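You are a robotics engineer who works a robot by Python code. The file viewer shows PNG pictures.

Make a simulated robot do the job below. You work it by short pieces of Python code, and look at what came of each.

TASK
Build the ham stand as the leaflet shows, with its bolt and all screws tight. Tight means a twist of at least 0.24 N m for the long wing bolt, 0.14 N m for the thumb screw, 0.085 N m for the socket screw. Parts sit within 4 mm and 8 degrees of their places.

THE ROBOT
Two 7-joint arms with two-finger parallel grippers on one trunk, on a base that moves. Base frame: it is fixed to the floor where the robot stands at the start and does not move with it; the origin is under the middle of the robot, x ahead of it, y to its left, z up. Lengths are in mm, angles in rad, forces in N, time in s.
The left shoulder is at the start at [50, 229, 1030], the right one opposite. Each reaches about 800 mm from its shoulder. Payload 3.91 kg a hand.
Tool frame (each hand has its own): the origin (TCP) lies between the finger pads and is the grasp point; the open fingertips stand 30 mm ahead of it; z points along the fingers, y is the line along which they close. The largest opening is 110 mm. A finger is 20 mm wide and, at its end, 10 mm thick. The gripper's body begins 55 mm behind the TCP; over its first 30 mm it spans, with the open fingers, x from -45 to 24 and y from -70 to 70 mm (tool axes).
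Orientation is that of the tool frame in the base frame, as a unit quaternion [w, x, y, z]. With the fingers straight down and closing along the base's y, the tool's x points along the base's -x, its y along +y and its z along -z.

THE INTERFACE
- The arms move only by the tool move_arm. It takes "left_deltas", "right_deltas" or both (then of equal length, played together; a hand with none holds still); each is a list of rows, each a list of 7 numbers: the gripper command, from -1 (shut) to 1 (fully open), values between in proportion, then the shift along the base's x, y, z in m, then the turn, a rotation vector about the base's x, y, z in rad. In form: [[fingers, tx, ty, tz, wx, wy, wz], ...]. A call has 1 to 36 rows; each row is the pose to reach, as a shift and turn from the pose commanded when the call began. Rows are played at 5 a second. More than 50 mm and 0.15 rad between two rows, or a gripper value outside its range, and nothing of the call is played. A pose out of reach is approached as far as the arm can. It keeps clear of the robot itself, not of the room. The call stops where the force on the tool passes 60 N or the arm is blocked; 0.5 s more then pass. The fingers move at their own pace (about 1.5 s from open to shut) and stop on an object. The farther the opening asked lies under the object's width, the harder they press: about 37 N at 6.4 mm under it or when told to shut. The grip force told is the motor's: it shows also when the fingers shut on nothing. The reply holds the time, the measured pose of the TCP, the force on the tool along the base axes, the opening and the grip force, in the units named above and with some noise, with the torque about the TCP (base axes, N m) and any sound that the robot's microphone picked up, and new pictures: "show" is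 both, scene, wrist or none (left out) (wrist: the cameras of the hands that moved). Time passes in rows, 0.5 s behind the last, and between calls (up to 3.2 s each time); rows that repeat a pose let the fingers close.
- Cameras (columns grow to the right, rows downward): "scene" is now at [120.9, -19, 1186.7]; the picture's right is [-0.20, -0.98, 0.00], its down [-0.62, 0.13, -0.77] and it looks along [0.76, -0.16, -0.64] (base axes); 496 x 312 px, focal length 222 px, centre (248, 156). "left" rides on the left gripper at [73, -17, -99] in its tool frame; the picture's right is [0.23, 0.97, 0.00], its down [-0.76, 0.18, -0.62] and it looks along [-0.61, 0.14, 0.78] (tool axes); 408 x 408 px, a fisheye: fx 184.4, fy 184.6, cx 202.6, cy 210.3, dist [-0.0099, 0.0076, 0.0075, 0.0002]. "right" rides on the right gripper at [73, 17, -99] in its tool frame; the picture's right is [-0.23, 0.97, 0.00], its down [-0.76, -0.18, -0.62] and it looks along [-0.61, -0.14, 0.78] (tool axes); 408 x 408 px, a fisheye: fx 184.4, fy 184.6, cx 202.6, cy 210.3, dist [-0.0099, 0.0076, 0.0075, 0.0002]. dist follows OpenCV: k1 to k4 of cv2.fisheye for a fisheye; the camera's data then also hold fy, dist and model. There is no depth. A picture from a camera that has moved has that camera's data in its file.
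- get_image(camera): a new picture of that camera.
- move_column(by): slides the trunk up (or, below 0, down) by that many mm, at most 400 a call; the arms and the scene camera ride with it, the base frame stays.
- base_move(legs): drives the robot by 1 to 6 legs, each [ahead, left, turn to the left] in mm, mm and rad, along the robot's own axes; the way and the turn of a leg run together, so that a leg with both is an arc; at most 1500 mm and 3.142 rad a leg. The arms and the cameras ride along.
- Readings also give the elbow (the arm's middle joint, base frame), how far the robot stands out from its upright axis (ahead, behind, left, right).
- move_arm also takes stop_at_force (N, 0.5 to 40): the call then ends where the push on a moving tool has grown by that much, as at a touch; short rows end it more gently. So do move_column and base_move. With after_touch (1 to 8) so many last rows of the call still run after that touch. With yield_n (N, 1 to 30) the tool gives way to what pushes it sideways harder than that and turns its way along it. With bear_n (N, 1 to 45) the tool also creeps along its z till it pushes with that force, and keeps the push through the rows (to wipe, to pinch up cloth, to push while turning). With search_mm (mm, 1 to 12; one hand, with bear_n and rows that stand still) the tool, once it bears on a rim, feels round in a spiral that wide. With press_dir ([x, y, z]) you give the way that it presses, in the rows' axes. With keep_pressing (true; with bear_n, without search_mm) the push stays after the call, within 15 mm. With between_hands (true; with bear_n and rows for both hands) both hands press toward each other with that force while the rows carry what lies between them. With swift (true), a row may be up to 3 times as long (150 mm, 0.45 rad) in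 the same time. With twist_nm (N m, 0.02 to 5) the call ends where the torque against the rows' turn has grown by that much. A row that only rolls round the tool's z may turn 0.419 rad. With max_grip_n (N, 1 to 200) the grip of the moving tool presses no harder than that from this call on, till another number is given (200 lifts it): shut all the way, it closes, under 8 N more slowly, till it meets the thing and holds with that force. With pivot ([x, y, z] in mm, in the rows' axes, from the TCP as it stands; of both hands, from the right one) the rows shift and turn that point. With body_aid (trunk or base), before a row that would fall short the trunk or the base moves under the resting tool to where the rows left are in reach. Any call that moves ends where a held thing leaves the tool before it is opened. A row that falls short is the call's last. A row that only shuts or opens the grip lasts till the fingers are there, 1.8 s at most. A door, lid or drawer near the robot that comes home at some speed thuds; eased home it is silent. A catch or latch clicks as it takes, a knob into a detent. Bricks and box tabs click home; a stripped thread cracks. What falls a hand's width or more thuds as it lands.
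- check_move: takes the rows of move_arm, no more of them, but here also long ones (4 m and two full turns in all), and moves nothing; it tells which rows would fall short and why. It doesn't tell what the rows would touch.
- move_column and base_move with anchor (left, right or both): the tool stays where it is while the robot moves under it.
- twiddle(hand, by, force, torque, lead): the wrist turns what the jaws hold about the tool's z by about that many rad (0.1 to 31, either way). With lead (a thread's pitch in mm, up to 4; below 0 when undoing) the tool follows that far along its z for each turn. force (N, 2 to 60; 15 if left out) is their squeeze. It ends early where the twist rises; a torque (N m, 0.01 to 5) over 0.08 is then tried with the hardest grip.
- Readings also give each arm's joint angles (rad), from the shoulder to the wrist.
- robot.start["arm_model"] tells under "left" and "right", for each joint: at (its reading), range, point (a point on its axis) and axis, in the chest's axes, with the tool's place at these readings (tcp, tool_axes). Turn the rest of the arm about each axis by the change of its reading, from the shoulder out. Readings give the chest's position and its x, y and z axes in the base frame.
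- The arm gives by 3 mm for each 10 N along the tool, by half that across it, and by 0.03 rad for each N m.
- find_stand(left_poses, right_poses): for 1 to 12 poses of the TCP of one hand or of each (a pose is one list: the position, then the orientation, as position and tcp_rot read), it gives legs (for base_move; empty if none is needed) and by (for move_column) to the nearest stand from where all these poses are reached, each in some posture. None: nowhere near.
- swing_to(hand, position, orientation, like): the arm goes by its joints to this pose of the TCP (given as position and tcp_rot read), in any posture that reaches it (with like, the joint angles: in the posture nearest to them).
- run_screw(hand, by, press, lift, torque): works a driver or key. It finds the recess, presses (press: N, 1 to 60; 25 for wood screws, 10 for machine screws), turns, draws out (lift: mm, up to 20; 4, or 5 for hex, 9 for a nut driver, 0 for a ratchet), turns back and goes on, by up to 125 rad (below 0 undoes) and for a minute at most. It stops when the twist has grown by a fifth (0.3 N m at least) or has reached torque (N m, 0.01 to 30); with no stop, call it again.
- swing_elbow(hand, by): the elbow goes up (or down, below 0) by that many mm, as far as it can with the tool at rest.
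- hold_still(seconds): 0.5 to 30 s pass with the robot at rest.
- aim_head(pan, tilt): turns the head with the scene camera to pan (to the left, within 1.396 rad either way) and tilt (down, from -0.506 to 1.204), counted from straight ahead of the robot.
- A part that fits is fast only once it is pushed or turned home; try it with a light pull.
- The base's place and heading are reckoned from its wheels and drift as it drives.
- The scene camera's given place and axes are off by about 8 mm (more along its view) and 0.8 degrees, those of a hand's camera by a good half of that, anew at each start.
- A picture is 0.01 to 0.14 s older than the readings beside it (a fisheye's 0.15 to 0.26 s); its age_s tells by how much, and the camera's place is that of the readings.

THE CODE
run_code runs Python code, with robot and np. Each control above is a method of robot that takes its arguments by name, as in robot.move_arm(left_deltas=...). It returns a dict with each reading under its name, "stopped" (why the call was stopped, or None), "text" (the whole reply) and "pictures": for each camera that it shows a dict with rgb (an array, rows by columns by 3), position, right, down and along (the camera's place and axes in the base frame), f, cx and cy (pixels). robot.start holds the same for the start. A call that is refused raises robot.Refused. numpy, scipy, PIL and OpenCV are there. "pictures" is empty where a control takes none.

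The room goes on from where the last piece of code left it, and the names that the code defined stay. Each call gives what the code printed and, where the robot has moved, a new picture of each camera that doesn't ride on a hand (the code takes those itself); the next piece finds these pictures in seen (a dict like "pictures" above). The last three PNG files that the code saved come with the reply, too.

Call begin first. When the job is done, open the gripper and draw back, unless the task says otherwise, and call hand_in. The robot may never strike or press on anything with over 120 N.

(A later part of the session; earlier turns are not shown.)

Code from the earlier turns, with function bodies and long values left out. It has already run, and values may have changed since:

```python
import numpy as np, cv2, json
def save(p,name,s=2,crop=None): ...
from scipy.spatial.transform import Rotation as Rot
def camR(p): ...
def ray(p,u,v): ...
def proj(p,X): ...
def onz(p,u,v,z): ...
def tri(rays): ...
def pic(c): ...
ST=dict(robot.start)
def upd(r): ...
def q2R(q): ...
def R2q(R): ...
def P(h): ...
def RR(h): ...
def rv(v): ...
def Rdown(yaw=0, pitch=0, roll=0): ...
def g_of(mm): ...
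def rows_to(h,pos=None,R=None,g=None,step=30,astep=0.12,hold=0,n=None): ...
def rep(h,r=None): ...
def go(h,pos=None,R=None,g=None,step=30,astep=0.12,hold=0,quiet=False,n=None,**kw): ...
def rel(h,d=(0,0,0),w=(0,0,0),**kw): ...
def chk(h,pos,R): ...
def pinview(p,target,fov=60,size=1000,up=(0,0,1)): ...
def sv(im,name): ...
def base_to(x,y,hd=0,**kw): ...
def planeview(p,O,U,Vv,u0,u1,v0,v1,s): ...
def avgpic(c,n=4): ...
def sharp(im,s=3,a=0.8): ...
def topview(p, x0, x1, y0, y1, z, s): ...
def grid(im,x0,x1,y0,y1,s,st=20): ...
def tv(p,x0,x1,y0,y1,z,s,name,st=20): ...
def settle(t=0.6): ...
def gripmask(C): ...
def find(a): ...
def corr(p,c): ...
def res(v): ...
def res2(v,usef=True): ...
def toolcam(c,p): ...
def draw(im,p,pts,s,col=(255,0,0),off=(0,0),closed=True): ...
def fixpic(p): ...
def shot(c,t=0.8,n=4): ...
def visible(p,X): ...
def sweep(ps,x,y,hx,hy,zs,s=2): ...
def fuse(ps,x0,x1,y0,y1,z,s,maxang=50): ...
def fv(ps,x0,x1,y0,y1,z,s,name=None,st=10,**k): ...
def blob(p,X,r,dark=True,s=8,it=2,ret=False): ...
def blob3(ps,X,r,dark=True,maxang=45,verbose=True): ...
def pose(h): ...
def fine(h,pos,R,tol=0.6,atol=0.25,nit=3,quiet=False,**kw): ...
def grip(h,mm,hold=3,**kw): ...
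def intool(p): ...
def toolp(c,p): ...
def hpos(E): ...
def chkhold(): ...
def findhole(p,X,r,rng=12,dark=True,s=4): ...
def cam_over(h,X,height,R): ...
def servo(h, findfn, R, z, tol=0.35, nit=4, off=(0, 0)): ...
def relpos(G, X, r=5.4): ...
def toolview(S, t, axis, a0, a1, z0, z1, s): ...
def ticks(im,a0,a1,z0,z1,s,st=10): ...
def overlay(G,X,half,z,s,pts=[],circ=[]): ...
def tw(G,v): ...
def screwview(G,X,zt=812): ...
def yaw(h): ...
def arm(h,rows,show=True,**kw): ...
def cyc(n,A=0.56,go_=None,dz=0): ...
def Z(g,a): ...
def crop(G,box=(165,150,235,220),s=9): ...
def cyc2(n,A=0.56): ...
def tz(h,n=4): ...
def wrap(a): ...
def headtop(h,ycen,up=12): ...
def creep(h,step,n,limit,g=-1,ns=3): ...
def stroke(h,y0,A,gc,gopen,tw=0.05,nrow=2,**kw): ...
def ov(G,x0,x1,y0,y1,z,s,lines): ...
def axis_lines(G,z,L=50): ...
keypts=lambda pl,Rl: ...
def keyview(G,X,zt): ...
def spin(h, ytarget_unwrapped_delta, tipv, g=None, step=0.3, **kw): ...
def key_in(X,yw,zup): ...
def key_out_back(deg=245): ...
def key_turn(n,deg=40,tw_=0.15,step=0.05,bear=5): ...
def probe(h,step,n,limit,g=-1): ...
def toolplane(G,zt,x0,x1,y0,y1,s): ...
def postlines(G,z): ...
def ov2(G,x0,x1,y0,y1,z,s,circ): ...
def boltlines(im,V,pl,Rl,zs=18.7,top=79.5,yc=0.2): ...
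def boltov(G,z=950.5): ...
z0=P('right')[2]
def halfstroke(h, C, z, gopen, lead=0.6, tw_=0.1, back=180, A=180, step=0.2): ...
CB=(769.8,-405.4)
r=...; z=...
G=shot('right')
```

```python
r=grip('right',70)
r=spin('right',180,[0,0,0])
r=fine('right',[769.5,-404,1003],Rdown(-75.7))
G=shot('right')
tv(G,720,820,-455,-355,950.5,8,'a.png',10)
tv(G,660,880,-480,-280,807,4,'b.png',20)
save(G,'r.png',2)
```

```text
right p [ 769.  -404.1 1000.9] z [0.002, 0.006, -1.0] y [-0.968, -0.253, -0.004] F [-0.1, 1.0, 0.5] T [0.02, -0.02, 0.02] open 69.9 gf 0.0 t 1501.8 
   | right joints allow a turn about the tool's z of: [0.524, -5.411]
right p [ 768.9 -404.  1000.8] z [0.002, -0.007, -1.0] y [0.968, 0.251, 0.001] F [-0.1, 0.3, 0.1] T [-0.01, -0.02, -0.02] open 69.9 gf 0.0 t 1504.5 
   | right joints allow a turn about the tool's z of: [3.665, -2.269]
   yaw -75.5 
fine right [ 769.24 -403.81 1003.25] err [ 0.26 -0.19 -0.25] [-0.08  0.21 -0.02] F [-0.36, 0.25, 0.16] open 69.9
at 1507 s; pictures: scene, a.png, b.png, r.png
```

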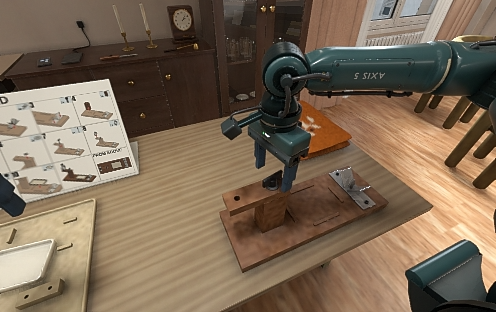

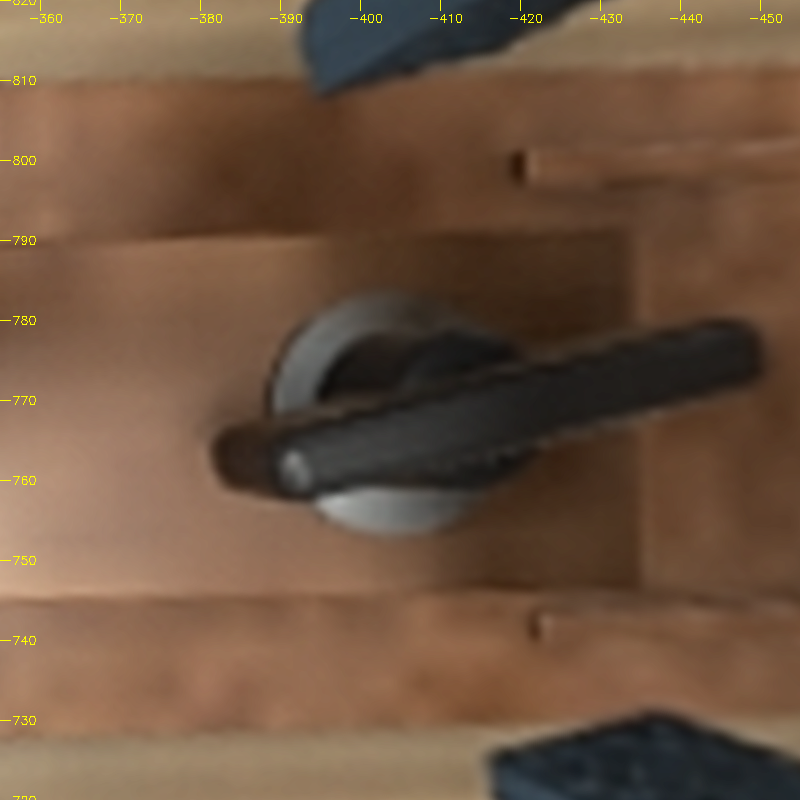

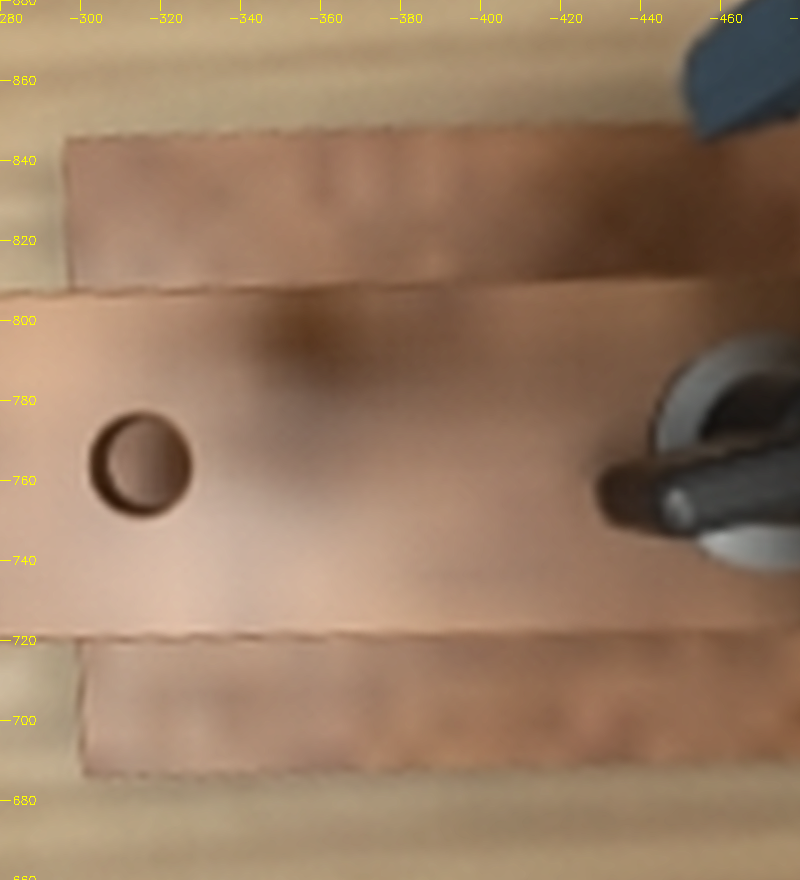

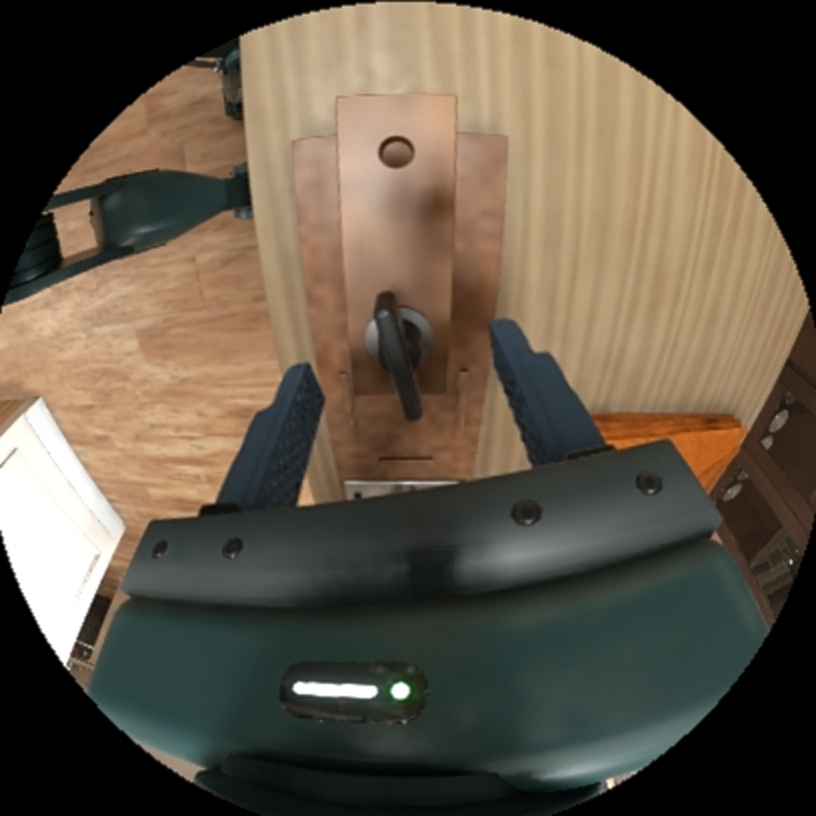

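```python
def half2(h,C,z,gopen,y0,lead=0.6,tw_=0.1,A=180,step=0.14,gc=-1):
    go_=g_of(gopen)
    if ST[h+'_opening']<gopen-3: arm(h,[Z(go_,0),Z(go_,0)],show=False)
    back=wrap(y0-yaw(h))
    if back<-20: back+=360
    if abs(back)>3:
        b=np.radians(back); n=int(np.ceil(abs(b)/0.3)); arm(h,[Z(go_,b*(i+1)/n) for i in range(n)],show=False)
    fine(h,[C[0],C[1],z],Rdown(y0),quiet=True,tol=0.5,atol=0.3)
    pf=P(h).copy()
    arm(h,[Z(gc,0),Z(gc,0)],show=False)
    y1=yaw(h); p0=P(h).copy(); f0=ST[h+'_ft_force']; t0=ST[h+'_wrist_torque']; o0=ST[h+'_opening']
    a=np.radians(A); n=int(np.ceil(a/step))
    r=arm(h,[[gc,0,0,-lead/1000*(i+1)/n*A/180,0,0,-a*(i+1)/n] for i in range(n)],show=False,twist_nm=tw_)
    print('yaw %.1f -> %.1f'%(y1,yaw(h)),'p',pf,p0,P(h),'F',f0,ST[h+'_ft_force'],'Tz',t0[2],ST[h+'_wrist_torque'][2],'open',o0,ST[h+'_opening'],(r['stopped'] or '')[:150],[l for l in r['text'].split('\n') if 'sound' in l or 'heard' in l or 'micro' in l])
    return r
CB=(768.5,-404.1); z=1001.0
for k in range(2):
    r=half2('right',CB,z,70,-75.6); z-=0.6
    if r['stopped']: break
```

```text
yaw -75.6 -> 104.2 p [ 768.3 -404.8 1001.1] [ 768.2 -404.8 1001.1] [ 768.3 -402.9  999.9] F [-0.4, -0.7, -0.4] [-2.5, 4.2, -1.1] Tz -0.02 0.02 open 6.8 6.8  []
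yaw -75.6 -> 104.2 p [ 768.1 -404.5 1000.6] [ 767.9 -404.5 1000.6] [ 768.9 -403.7  999.5] F [3.0, 1.1, -0.3] [1.9, 2.0, 2.5] Tz 0.04 0.04 open 7.4 7.4  []
at 1533 s; pictures: scene
```

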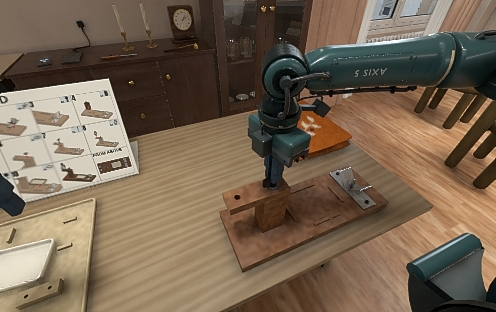

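```python
CB=(768.5,-404.0)
for k in range(3):
    r=half2('right',CB,z,70,-75.6); z-=0.6
    if r['stopped'] or ST['right_wrist_torque'][2]>0.09: break
print(z)
```

```text
yaw -75.9 -> -116.2 p [ 769.5 -403.5 1000.5] [ 769.  -404.9 1001.1] [ 768.6 -404.9 1001. ] F [-2.5, -0.3, 0.2] [-0.5, -0.3, 0.4] Tz 0.0 -0.07 open 6.9 6.9 stopped in row 6 (right hand): the torque grew by the amount asked; the commanded pose is now the measured one []
999.1999999999999
at 1545 s; pictures: scene
```

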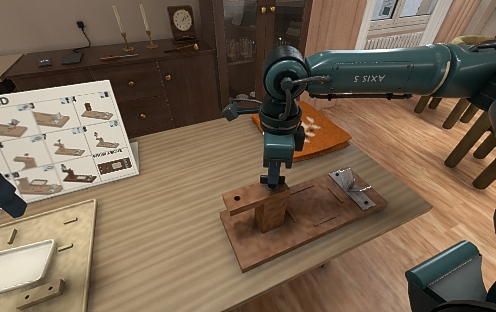

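```python
G0=shot('right')
probe('right',0.035,14,0.33)
G1=shot('right')
tv(G0,660,880,-560,-280,807,3,'a.png',20); tv(G1,660,880,-560,-280,807,3,'b.png',20)
```

```text
yaw -117.9 Tz 0.06 F [0.8, -0.6, 1.2] open 6.9 []
yaw -120.0 Tz 0.11 F [-0.6, -0.4, -0.1] open 6.9 []
yaw -121.8 Tz 0.1 F [-0.5, -0.6, 0.4] open 6.9 []
yaw -123.8 Tz 0.09 F [0.1, -0.6, -0.1] open 6.9 []
yaw -125.6 Tz 0.1 F [-0.2, -0.4, -0.3] open 6.9 []
yaw -127.6 Tz 0.18 F [0.0, 0.7, -0.3] open 6.9 []
yaw -129.7 Tz 0.1 F [-0.6, 0.0, -0.8] open 6.9 []
yaw -131.7 Tz 0.14 F [0.2, -0.2, -0.7] open 6.9 []
yaw -133.6 Tz 0.15 F [-0.5, -0.3, 0.0] open 6.9 []
yaw -135.8 Tz 0.11 F [-0.2, -0.1, -0.3] open 6.9 []
yaw -137.7 Tz 0.14 F [0.2, -0.5, 0.9] open 6.9 []
yaw -139.9 Tz 0.16 F [-0.7, -2.5, 0.3] open 6.9 []
yaw -141.7 Tz 0.16 F [-3.0, -2.1, 1.7] open 6.9 []
yaw -143.8 Tz 0.19 F [-3.6, -2.2, 0.1] open 6.9 []
at 1553 s; pictures: scene, a.png, b.png
```

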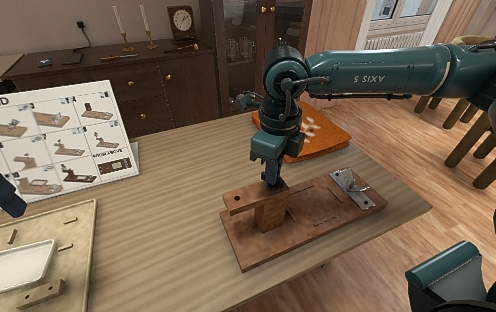

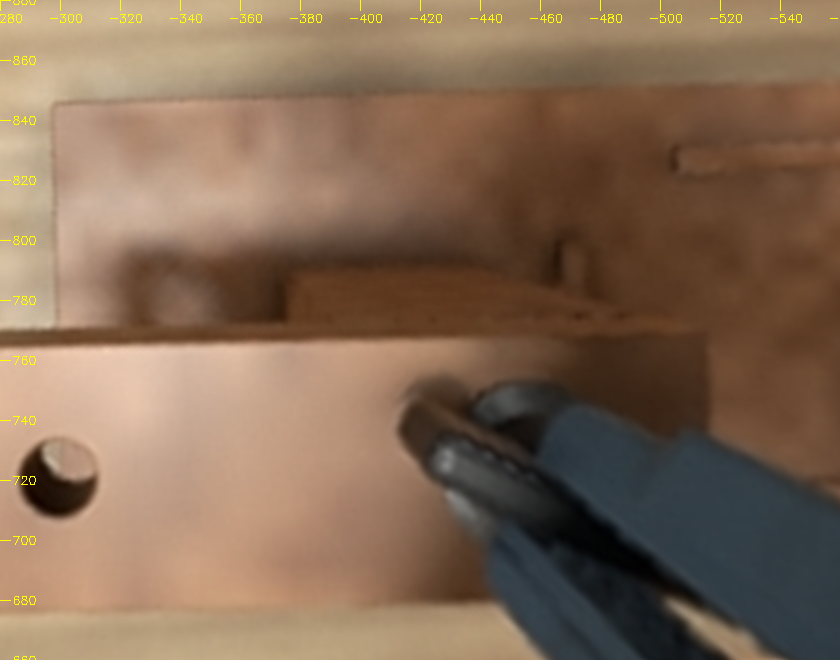

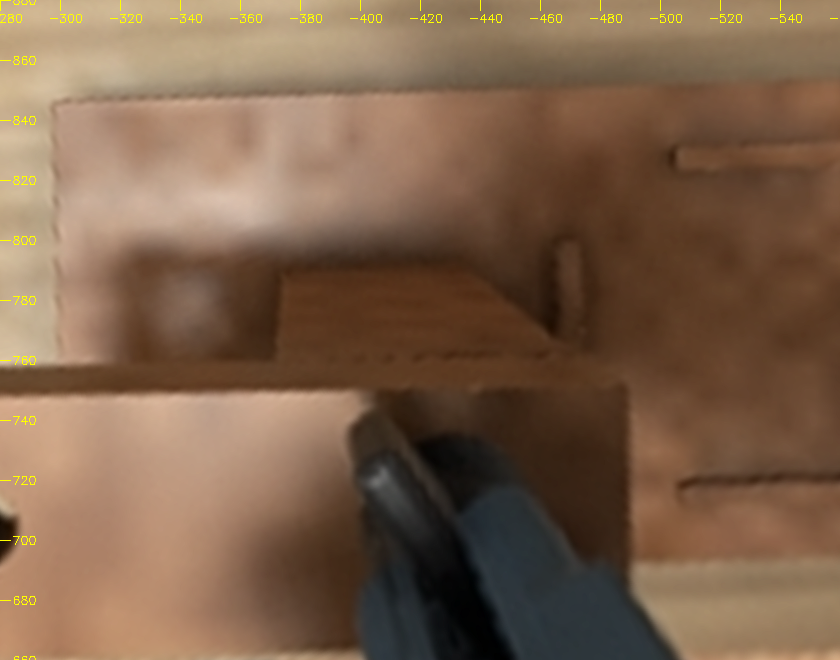

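```python
probe('right',0.035,20,0.335)
G1=shot('right')
tv(G1,660,880,-560,-280,807,3,'b.png',20); tv(G1,720,820,-450,-280,948,5,'a.png',10)
```

```text
yaw -145.7 Tz 0.15 F [-1.9, -0.3, 0.5] open 6.9 []
yaw -147.6 Tz 0.15 F [-3.6, 1.3, 0.1] open 6.9 []
yaw -149.9 Tz 0.12 F [-1.2, 0.8, -1.0] open 6.9 []
yaw -151.6 Tz 0.16 F [-0.4, 1.1, 0.1] open 6.9 []
yaw -153.8 Tz 0.22 F [-0.2, -0.7, 0.1] open 6.9 []
yaw -155.9 Tz 0.16 F [-2.5, 0.6, 0.6] open 6.9 []
yaw -157.6 Tz 0.19 F [-1.5, 0.7, -0.6] open 6.9 []
yaw -159.9 Tz 0.15 F [-1.8, 0.2, 1.0] open 6.9 []
yaw -161.7 Tz 0.22 F [-2.3, 1.5, -0.4] open 6.9 []
yaw -163.6 Tz 0.18 F [-2.8, 1.6, 1.0] open 6.9 []
yaw -165.6 Tz 0.21 F [-2.6, 1.4, 1.0] open 6.9 []
yaw -167.6 Tz 0.22 F [-2.5, 1.3, -0.4] open 6.9 []
yaw -169.4 Tz 0.23 F [-2.2, 0.6, 1.1] open 6.9 []
yaw -171.9 Tz 0.2 F [-1.8, 0.5, 0.2] open 6.9 []
yaw -173.6 Tz 0.21 F [-2.6, 0.5, 0.6] open 6.9 []
yaw -175.6 Tz 0.23 F [-2.4, 0.4, -0.5] open 6.9 []
yaw -177.8 Tz 0.25 F [-2.5, 0.4, 0.1] open 6.9 []
yaw -179.7 Tz 0.25 F [-3.5, 1.2, 0.6] open 6.9 []
yaw 178.3 Tz 0.23 F [-2.0, 1.2, 0.4] open 6.9 []
yaw 176.3 Tz 0.31 F [-2.7, 0.9, 0.4] open 6.9 []
at 1564 s; pictures: scene, b.png, a.png
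```

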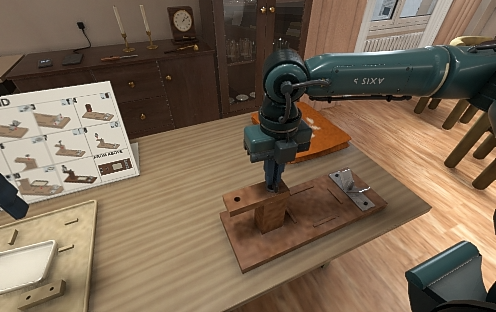

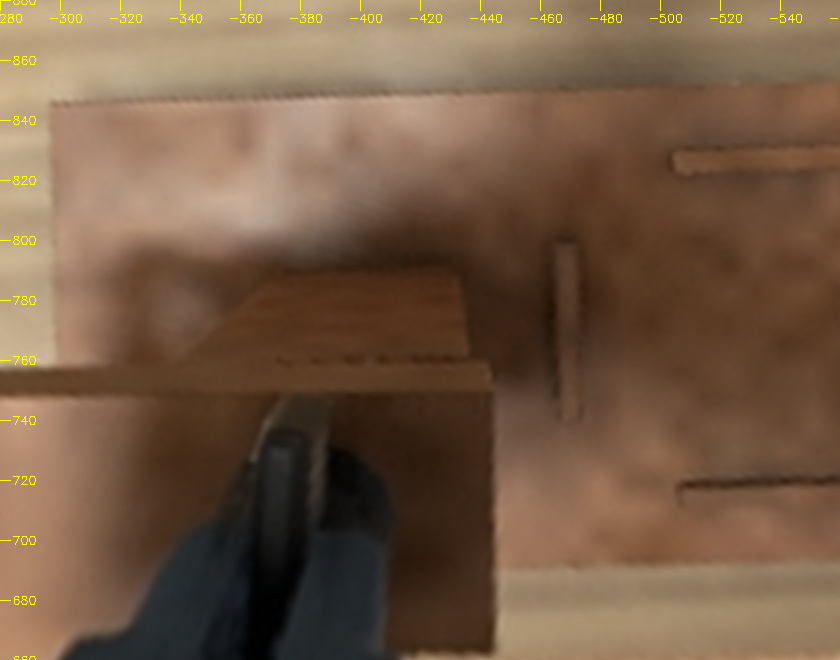

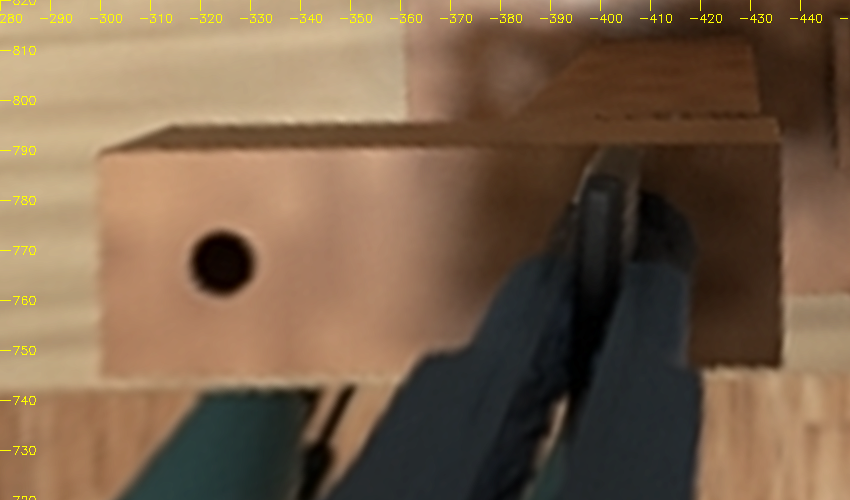

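```python
def probe2(h,step,n,limit,g=-1,k=3):
    v=[]
    for i in range(n):
        r=arm(h,[Z(g,-step)],show=False); t=r[h+'_wrist_torque'][2]; v.append(t)
        print('yaw %.1f'%yaw(h),'Tz',t,'F',ST[h+'_ft_force'],'open',ST[h+'_opening'],[l for l in r['text'].split('\n') if not any(l.startswith(k) for k in ('t:','left','right','trunk','robot x','stands','chest','head')) and l.strip()])
        if len(v)>=k and np.mean(v[-k:])>limit: return True
    return False
probe2('right',0.035,24,0.33)
```

```text
yaw 174.3 Tz 0.17 F [-3.1, 1.2, 0.1] open 6.9 []
yaw 172.2 Tz 0.28 F [-1.1, -0.2, -0.5] open 6.9 []
yaw 170.4 Tz 0.26 F [-0.5, 0.1, -0.6] open 6.9 []
yaw 168.2 Tz 0.31 F [-2.7, 1.0, -0.3] open 6.9 []
yaw 166.2 Tz 0.26 F [-3.3, 0.8, 0.1] open 6.9 []
yaw 164.0 Tz 0.28 F [-4.0, 1.0, -0.3] open 6.9 []
yaw 162.3 Tz 0.33 F [-2.5, 1.6, 0.8] open 6.9 []
yaw 160.3 Tz 0.32 F [-1.5, 0.6, 0.3] open 6.9 []
yaw 158.3 Tz 0.27 F [-2.5, 1.0, 0.3] open 6.9 []
yaw 156.2 Tz 0.33 F [-3.3, 0.7, -0.1] open 6.9 []
yaw 154.1 Tz 0.27 F [-1.7, 0.8, -0.6] open 6.9 []
yaw 152.8 Tz 0.3 F [-5.1, 2.2, 0.1] open 6.9 []
yaw 150.2 Tz 0.31 F [-1.3, 3.3, 0.8] open 6.9 []
yaw 148.2 Tz 0.35 F [-3.5, 1.1, 0.2] open 6.9 []
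yaw 146.2 Tz 0.33 F [-1.7, 3.2, 0.5] open 6.9 []
yaw 144.3 Tz 0.31 F [-1.2, 2.2, -0.3] open 7.0 []
yaw 142.3 Tz 0.37 F [-2.3, 3.4, -0.3] open 7.0 []
at 1572 s; pictures: scene
```

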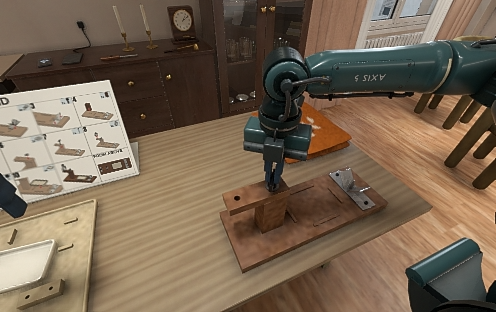

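```python
r=grip('right',70)
print(tz('right'))
r=rel('right',(0,0,50))
r=spin('right',130,[0,0,0])
r=go('right',[768,-380,1060],Rdown(-88))
G=shot('right'); save(G,'r.png',2)
tv(G,720,820,-460,-280,948,5,'a.png',10)
print(findhole(G,[767.3,-324.5,948],6.7))
```

```text
right p [ 768.6 -404.6  999.2] z [0.005, 0.002, -1.0] y [-0.622, -0.783, -0.005] F [0.4, -0.1, -0.2] T [-0.04, 0.0, 0.03] open 70.1 gf 0.1 t 1573.7 
   | right joints allow a turn about the tool's z of: [1.222, -4.712]
[ 0.01  0.   -0.01]
right p [ 769.3 -403.8 1051.6] z [0.005, 0.002, -1.0] y [-0.622, -0.783, -0.005] F [0.8, 0.6, 0.6] T [-0.02, 0.0, 0.01] open 70.1 gf 0.1 t 1576.5 
   | right joints allow a turn about the tool's z of: [1.222, -4.712]
right p [ 768.9 -405.4 1049.3] z [-0.004, 0.004, -1.0] y [1.0, 0.031, -0.004] F [-0.4, -0.2, 1.0] T [0.0, 0.02, -0.01] open 70.1 gf 0.0 t 1578.6 
   | right joints allow a turn about the tool's z of: [3.491, -2.443]
   yaw -88.2 
right p [ 767.  -381.3 1062. ] z [-0.006, 0.003, -1.0] y [1.0, 0.025, -0.006] F [0.1, 0.1, 0.0] T [0.02, 0.01, 0.01] open 70.1 gf 0.1 t 1579.2 
   | right joints allow a turn about the tool's z of: [3.491, -2.618]
(array([ 766.49, -323.54,  948.  ]), 13.4, 0.94)
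at 1580 s; pictures: scene, r.png, a.png
```

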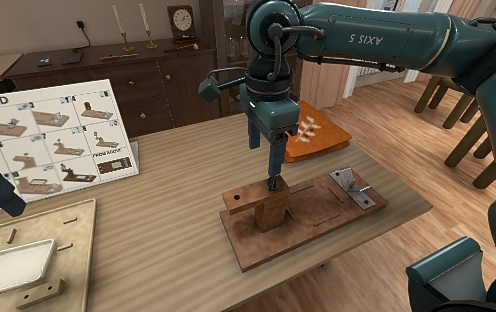

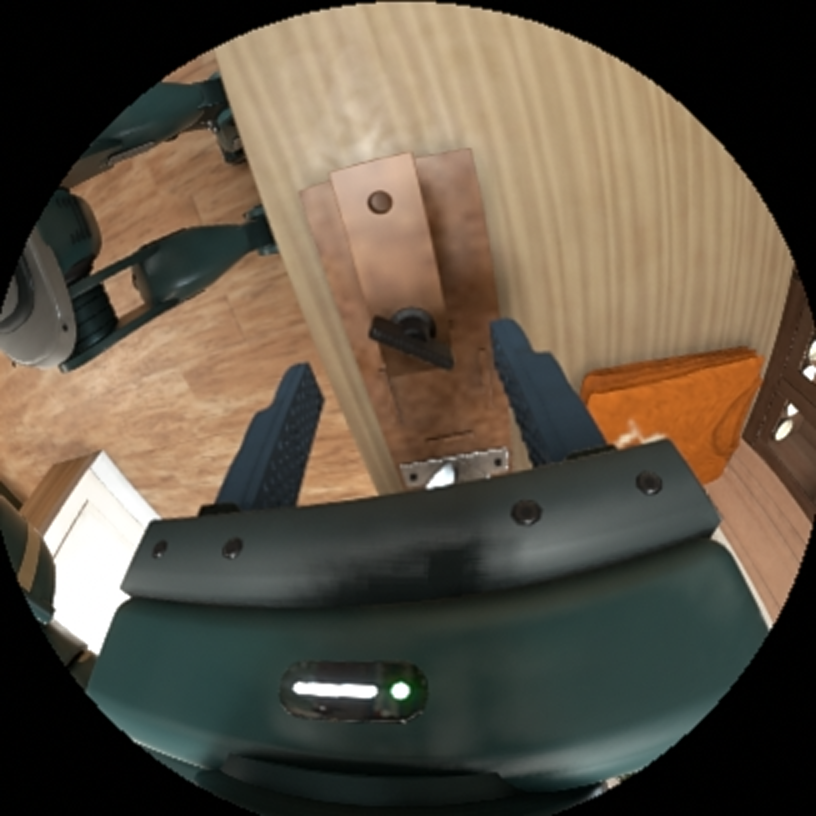

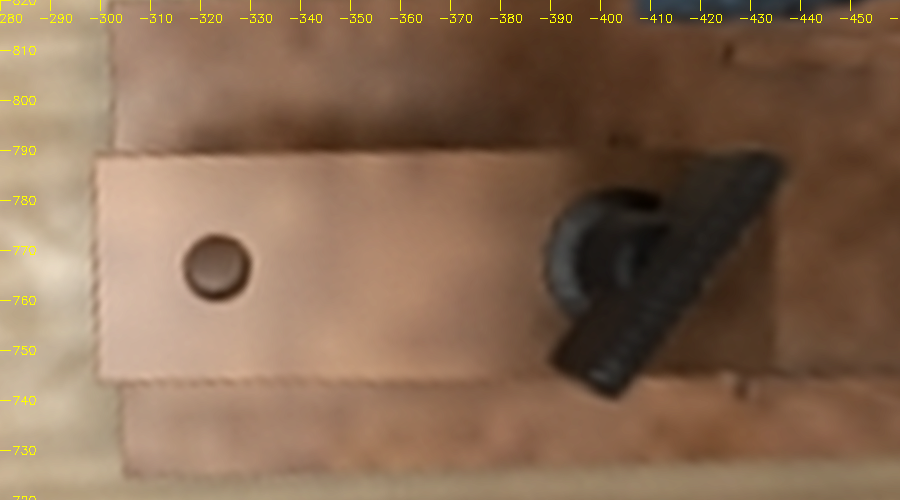

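```python
r=go('right',[760,-380,1100],Rdown(0))
r=go('left',[700,60,1120],Rdown(0))
r=base_to(385,260)
print(ST['robot x, y, heading'],ST['chest position'])
rep('right'); rep('left')
```

```text
right p [ 759.6 -377.4 1099.3] z [0.004, 0.006, -1.0] y [-0.004, 1.0, 0.006] F [-0.1, 0.1, -0.6] T [0.0, -0.01, 0.0] open 70.1 gf 0.0 t 1582.9 
   | right joints allow a turn about the tool's z of: [5.061, -1.047]
left p [ 701.    61.1 1119.8] z [0.002, -0.004, -1.0] y [-0.002, 1.0, -0.004] F [-0.5, 0.5, -0.2] T [-0.02, 0.03, 0.0] open 110.0 gf 0.1 t 1584.0 
   | left joints allow a turn about the tool's z of: [0.873, -5.236]
base [382.9, 267.5, -0.009] None
[382.9, 267.5, -0.009] [380.4, 272.7, 1158.2]
right p [ 758.8   94.9 1099. ] z [0.004, 0.004, -1.0] y [0.008, 1.0, 0.004] F [0.0, 0.3, 0.2] T [-0.02, -0.03, -0.03] open 70.1 gf 0.0 t 1588.5 
left p [ 701.8  532.1 1121.9] z [-0.002, -0.002, -1.0] y [0.004, 1.0, -0.002] F [0.0, -0.3, -0.5] T [0.0, -0.01, -0.02] open 110.0 gf 0.0 t 1588.5
at 1589 s; pictures: scene
```

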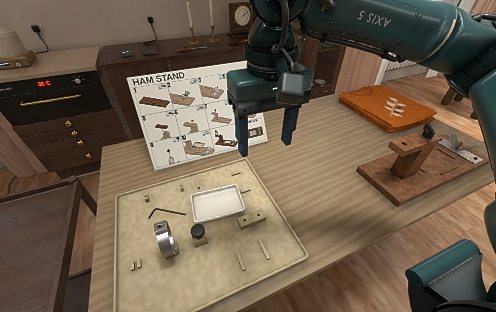

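```python
r=grip('right',110,hold=0)
r=go('right',[790,300,1020],Rdown(0))
A=shot('right')
tv(A,740,860,220,370,898,6,'a.png',10)
print(chk('right',[720,310,930],Rdown(0,25)))
r=go('right',[700,310,1000],Rdown(0,20))
r=go('right',[700,310,930],Rdown(0,25))
B=shot('right'); V=pinview(B,[793,313,850],fov=50,size=900); sv(sharp(V['rgb'],3,0.6),'b.png')
save(B,'r.png',2)
```

```text
right p [ 759.2   95.  1098.9] z [0.004, 0.004, -1.0] y [0.008, 1.0, 0.004] F [-0.3, -0.4, -0.3] T [-0.02, 0.0, 0.01] open 110.2 gf 0.1 t 1589.5 
   | right joints allow a turn about the tool's z of: [5.061, -1.047]
right p [ 787.5  301.3 1020.5] z [0.0, -0.002, -1.0] y [-0.002, 1.0, -0.002] F [0.6, 0.8, -0.9] T [-0.01, -0.03, 0.02] open 110.2 gf 0.0 t 1591.6 
   | right joints allow a turn about the tool's z of: [4.712, -1.222]
every row is in reach
None
right p [ 700.7  306.7 1000.2] z [0.347, 0.006, -0.938] y [0.001, 1.0, 0.006] F [-0.4, -0.2, 0.0] T [-0.01, 0.0, -0.01] open 110.2 gf 0.1 t 1593.6 
   | right joints allow a turn about the tool's z of: [4.189, -1.745]
right p [700.  311.9 930.7] z [0.413, -0.005, -0.911] y [0.005, 1.0, -0.003] F [-0.3, 0.3, -0.2] T [0.04, -0.04, -0.02] open 110.2 gf 0.0 t 1594.7 
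   | right joints allow a turn about the tool's z of: [4.363, -2.094]
at 1595 s; pictures: scene, a.png, b.png, r.png
```

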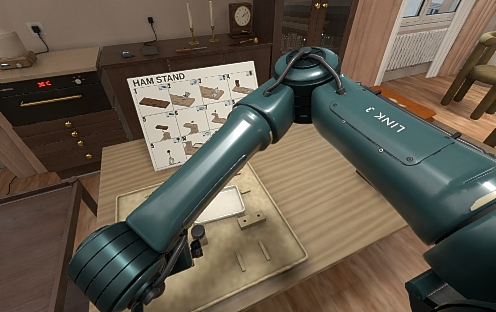

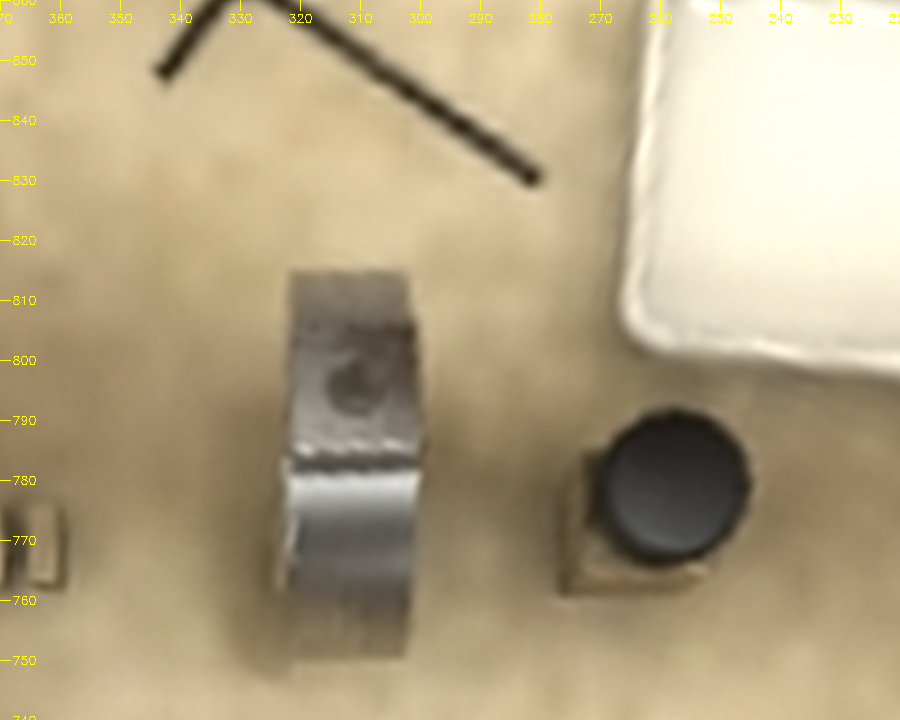

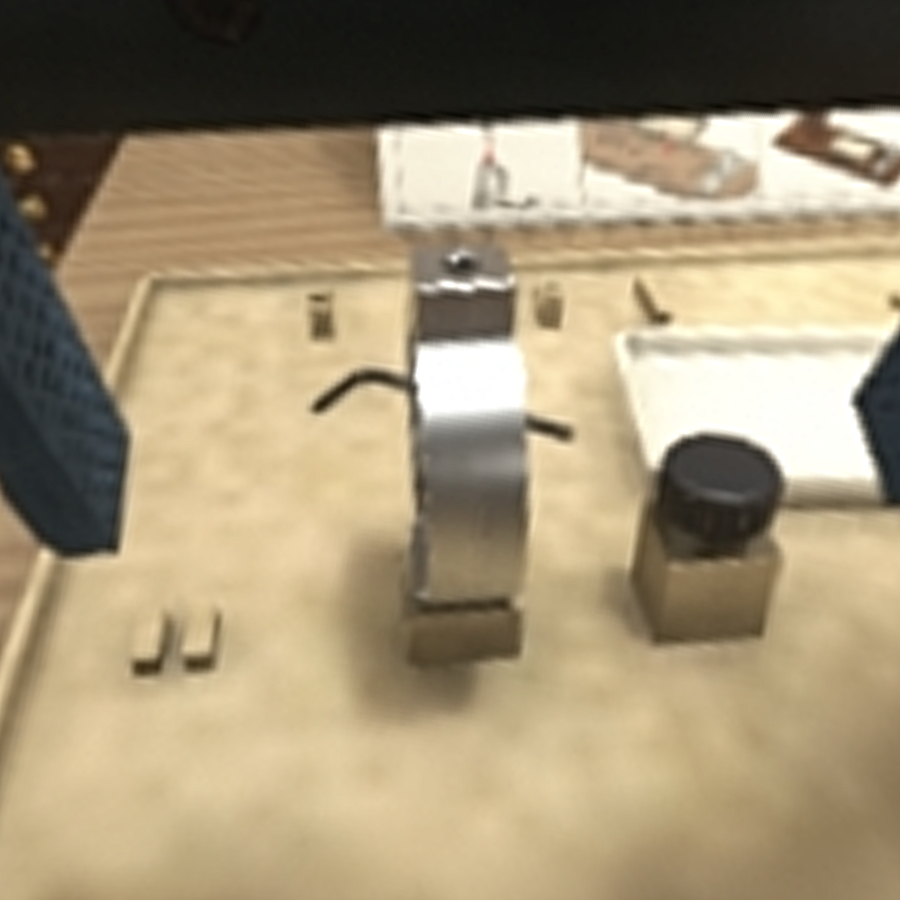

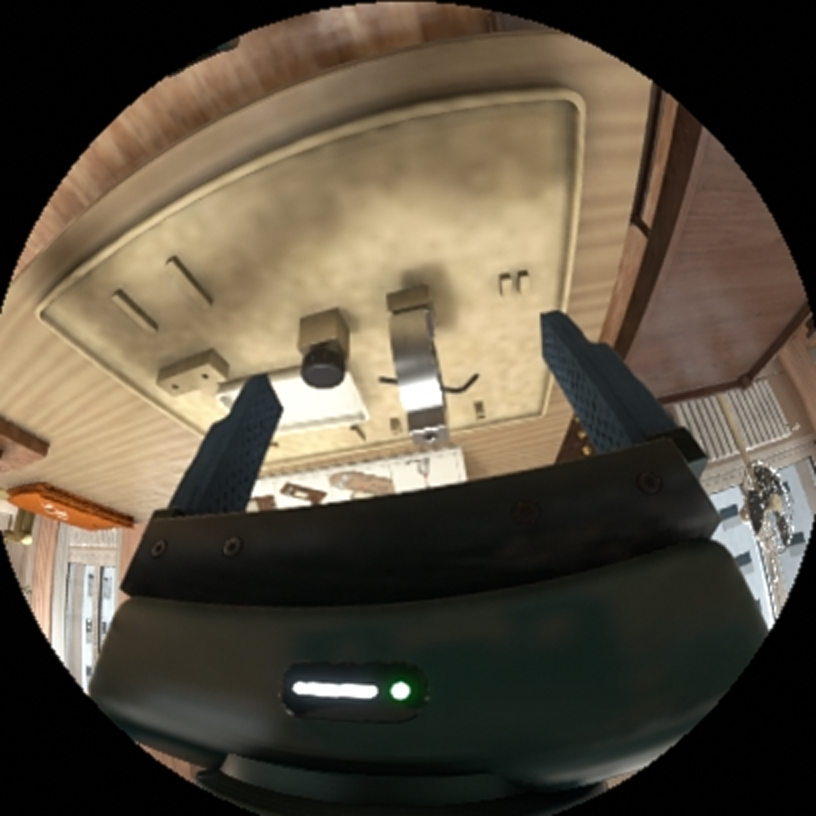

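```python
r=go('right',[700,300,1030],Rdown(0,10))
r=go('right',[740,90,1060],Rdown(0,0))
print(chk('left',[795,410,950],Rdown(-90,30)))
r=go('left',[790,430,1080],Rdown(-90,10))
r=go('left',[795,410,950],Rdown(-90,30))
L=shot('left'); save(L,'l.png',2)
def vplane(p,axis,c,a0,a1,z0,z1,s,st=10):
    # picture on the vertical plane axis=c ; horizontal coordinate is the other one
    a,z=np.meshgrid(a0+np.arange(int((a1-a0)*s))/s,z1-np.arange(int((z1-z0)*s))/s)
    X=np.stack([a,np.full_like(a,c),z],-1) if axis=='y' else np.stack([np.full_like(a,c),a,z],-1)
    m=proj(p,X).astype(np.float32); im=sharp(cv2.remap(p['rgb'],m[...,0],m[...,1],cv2.INTER_CUBIC),s*0.8,0.6).copy()
    for v in range(int(np.ceil(a0/st))*st,int(a1)+1,st):
        u=int((v-a0)*s); cv2.line(im,(u,0),(u,10),(255,255,0),1); cv2.putText(im,str(v),(u-12,22),cv2.FONT_HERSHEY_SIMPLEX,0.4,(255,255,0),1)
    for v in range(int(np.ceil(z0/st))*st,int(z1)+1,st):
        u=int((z1-v)*s); cv2.line(im,(0,u),(10,u),(255,255,0),1); cv2.putText(im,str(v),(12,u+4),cv2.FONT_HERSHEY_SIMPLEX,0.4,(255,255,0),1)
    return im
sv(vplane(L,'y',322,735,855,770,915,6),'a.png')
print(L['position'])
```

```text
right p [ 700.1  302.5 1028.9] z [0.179, 0.003, -0.984] y [-0.012, 1.0, 0.001] F [0.7, 0.1, 1.0] T [0.0, 0.0, 0.01] open 110.2 gf 0.1 t 1596.8 
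   | right joints allow a turn about the tool's z of: [4.887, -1.571]
right p [ 741.7   88.5 1060.5] z [-0.004, 0.0, -1.0] y [0.004, 1.0, -0.0] F [0.4, -0.9, -0.3] T [-0.01, 0.01, -0.02] open 110.2 gf 0.1 t 1598.8 
   | right joints allow a turn about the tool's z of: [4.887, -1.047]
left hand would fall short: row 4, 5 (row 4: joint 7 at its end (1 is at the shoulder); short by 44.0 mm and 0.297 rad; another posture of the arm reaches the last pose; with body_aid the robot looks for a place from which the rows are in reach)
None
left p [ 762.4  461.  1093. ] z [0.028, -0.125, -0.992] y [0.895, 0.445, -0.031] F [0.7, -0.1, -0.3] T [-0.01, 0.01, 0.01] open 110.0 gf 0.2 t 1601.7 
   | left hand out of reach, approached as far as the arm can: row 11 (row 11: joint 6, 7 at its end (1 is at the shoulder); short by 11.0 mm and 0.122 rad)
   | left joints allow a turn about the tool's z of: [0.0, -6.109]
left p [ 761.4  459.5 1090.9] z [0.026, -0.136, -0.99] y [0.894, 0.446, -0.037] F [0.4, 1.3, 0.1] T [-0.03, 0.01, 0.01] open 110.0 gf 0.1 t 1602.3 
   | left hand out of reach, approached as far as the arm can: row 1 (row 1: joint 6, 7 at its end (1 is at the shoulder); short by 22.0 mm and 0.087 rad)
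   | left joints allow a turn about the tool's z of: [0.0, -6.109]
[ 708.74  536.89 1188.39]
at 1603 s; pictures: scene, l.png, a.png
```

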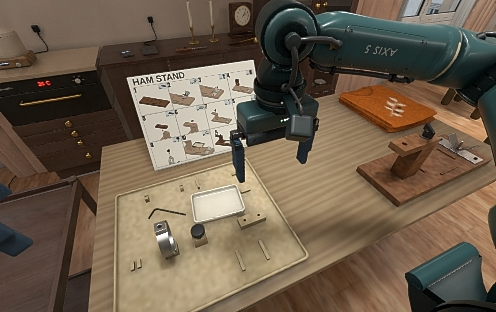

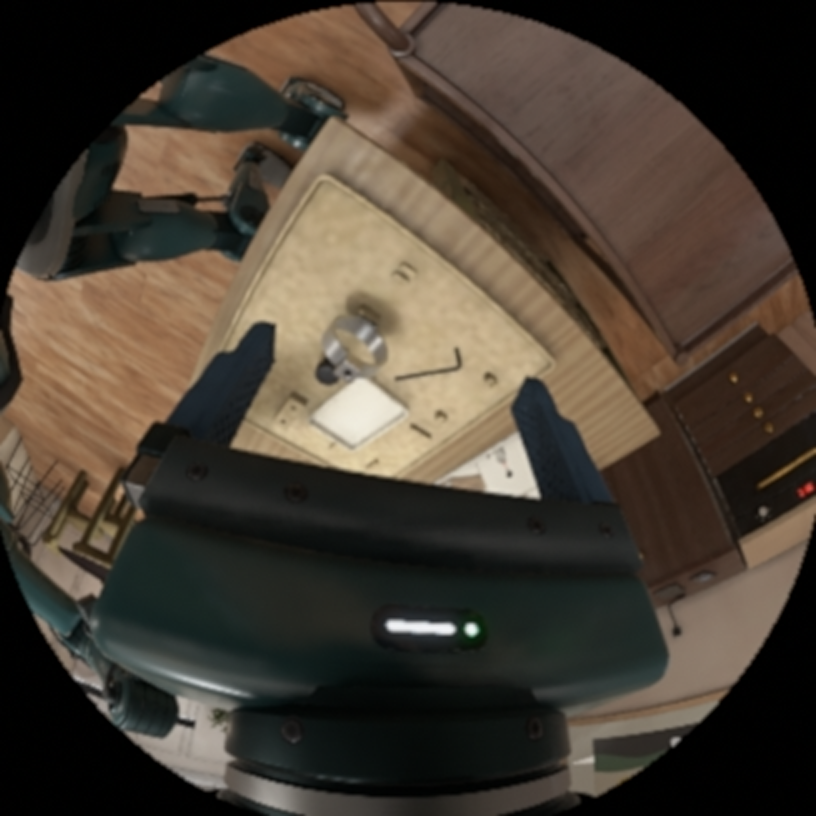

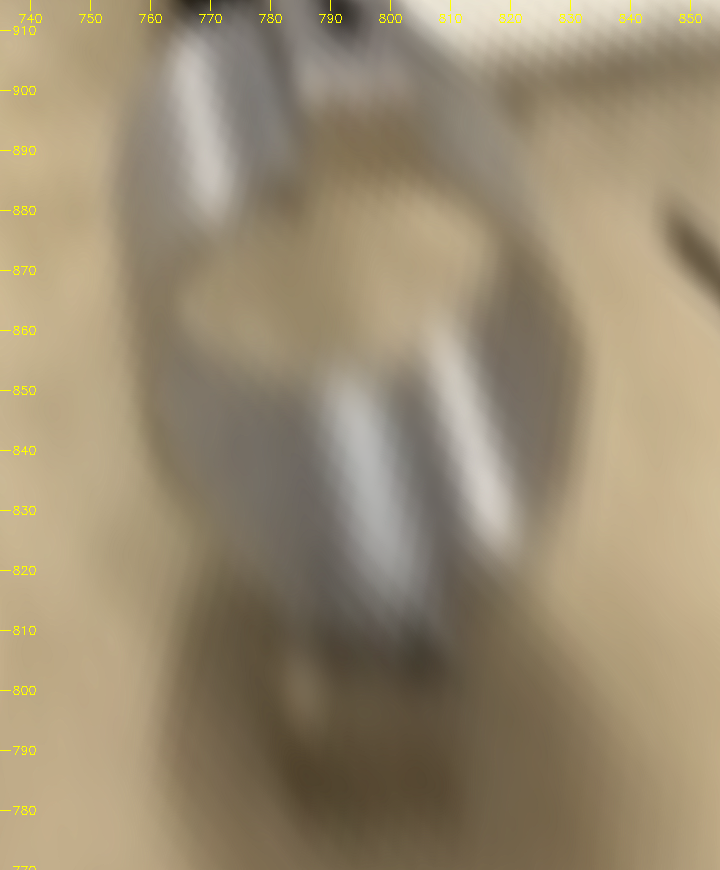

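```python
r=go('left',[700,520,1120],Rdown(0))
r=go('right',[790,200,1040],Rdown(0))
r=spin('right',-272,[0,0,0])
print(chk('right',[795,215,950],Rdown(88,30)))
```

```text
left p [ 700.2  517.6 1119.8] z [0.002, -0.002, -1.0] y [-0.004, 1.0, -0.002] F [0.5, 0.4, -0.7] T [-0.01, -0.02, 0.01] open 110.0 gf 0.1 t 1605.6 
   | left joints allow a turn about the tool's z of: [1.047, -5.061]
right p [ 788.6  199.  1038.8] z [-0.002, -0.0, -1.0] y [-0.002, 1.0, 0.0] F [0.5, 0.0, -0.1] T [-0.01, 0.0, 0.01] open 110.2 gf 0.0 t 1607.1 
   | right joints allow a turn about the tool's z of: [4.887, -1.222]
right p [ 788.8  199.  1039.3] z [0.003, -0.003, -1.0] y [-0.999, 0.037, -0.003] F [0.2, 0.0, -0.7] T [0.01, 0.02, 0.0] open 110.2 gf 0.0 t 1610.6 
   | right joints allow a turn about the tool's z of: [0.524, -5.934]
   yaw 87.9 
every row is in reach
None
at 1611 s; pictures: scene
```

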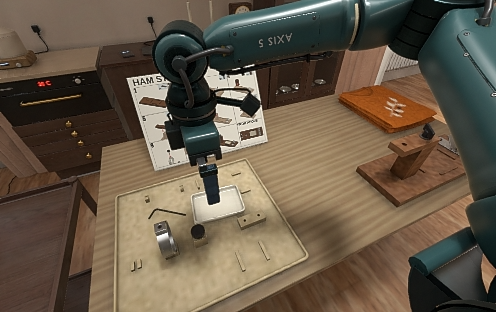

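```python
r=go('right',[795,225,920],Rdown(88,35))
C=shot('right'); save(C,'r.png',2)
sv(vplane(C,'y',300.5,735,855,770,915,6),'a.png')
sv(vplane(C,'y',258,760,830,775,865,9),'b.png')
print(C['position'])
```

```text
right p [796.7 225.7 919.5] z [0.018, 0.573, -0.819] y [-1.0, 0.031, -0.001] F [-0.1, 0.8, -0.1] T [-0.02, 0.0, 0.01] open 110.2 gf 0.1 t 1612.3 
   | right joints allow a turn about the tool's z of: [0.349, -5.585]
[773.46 113.84 959.5 ]
at 1613 s; pictures: scene, r.png, a.png, b.png
```

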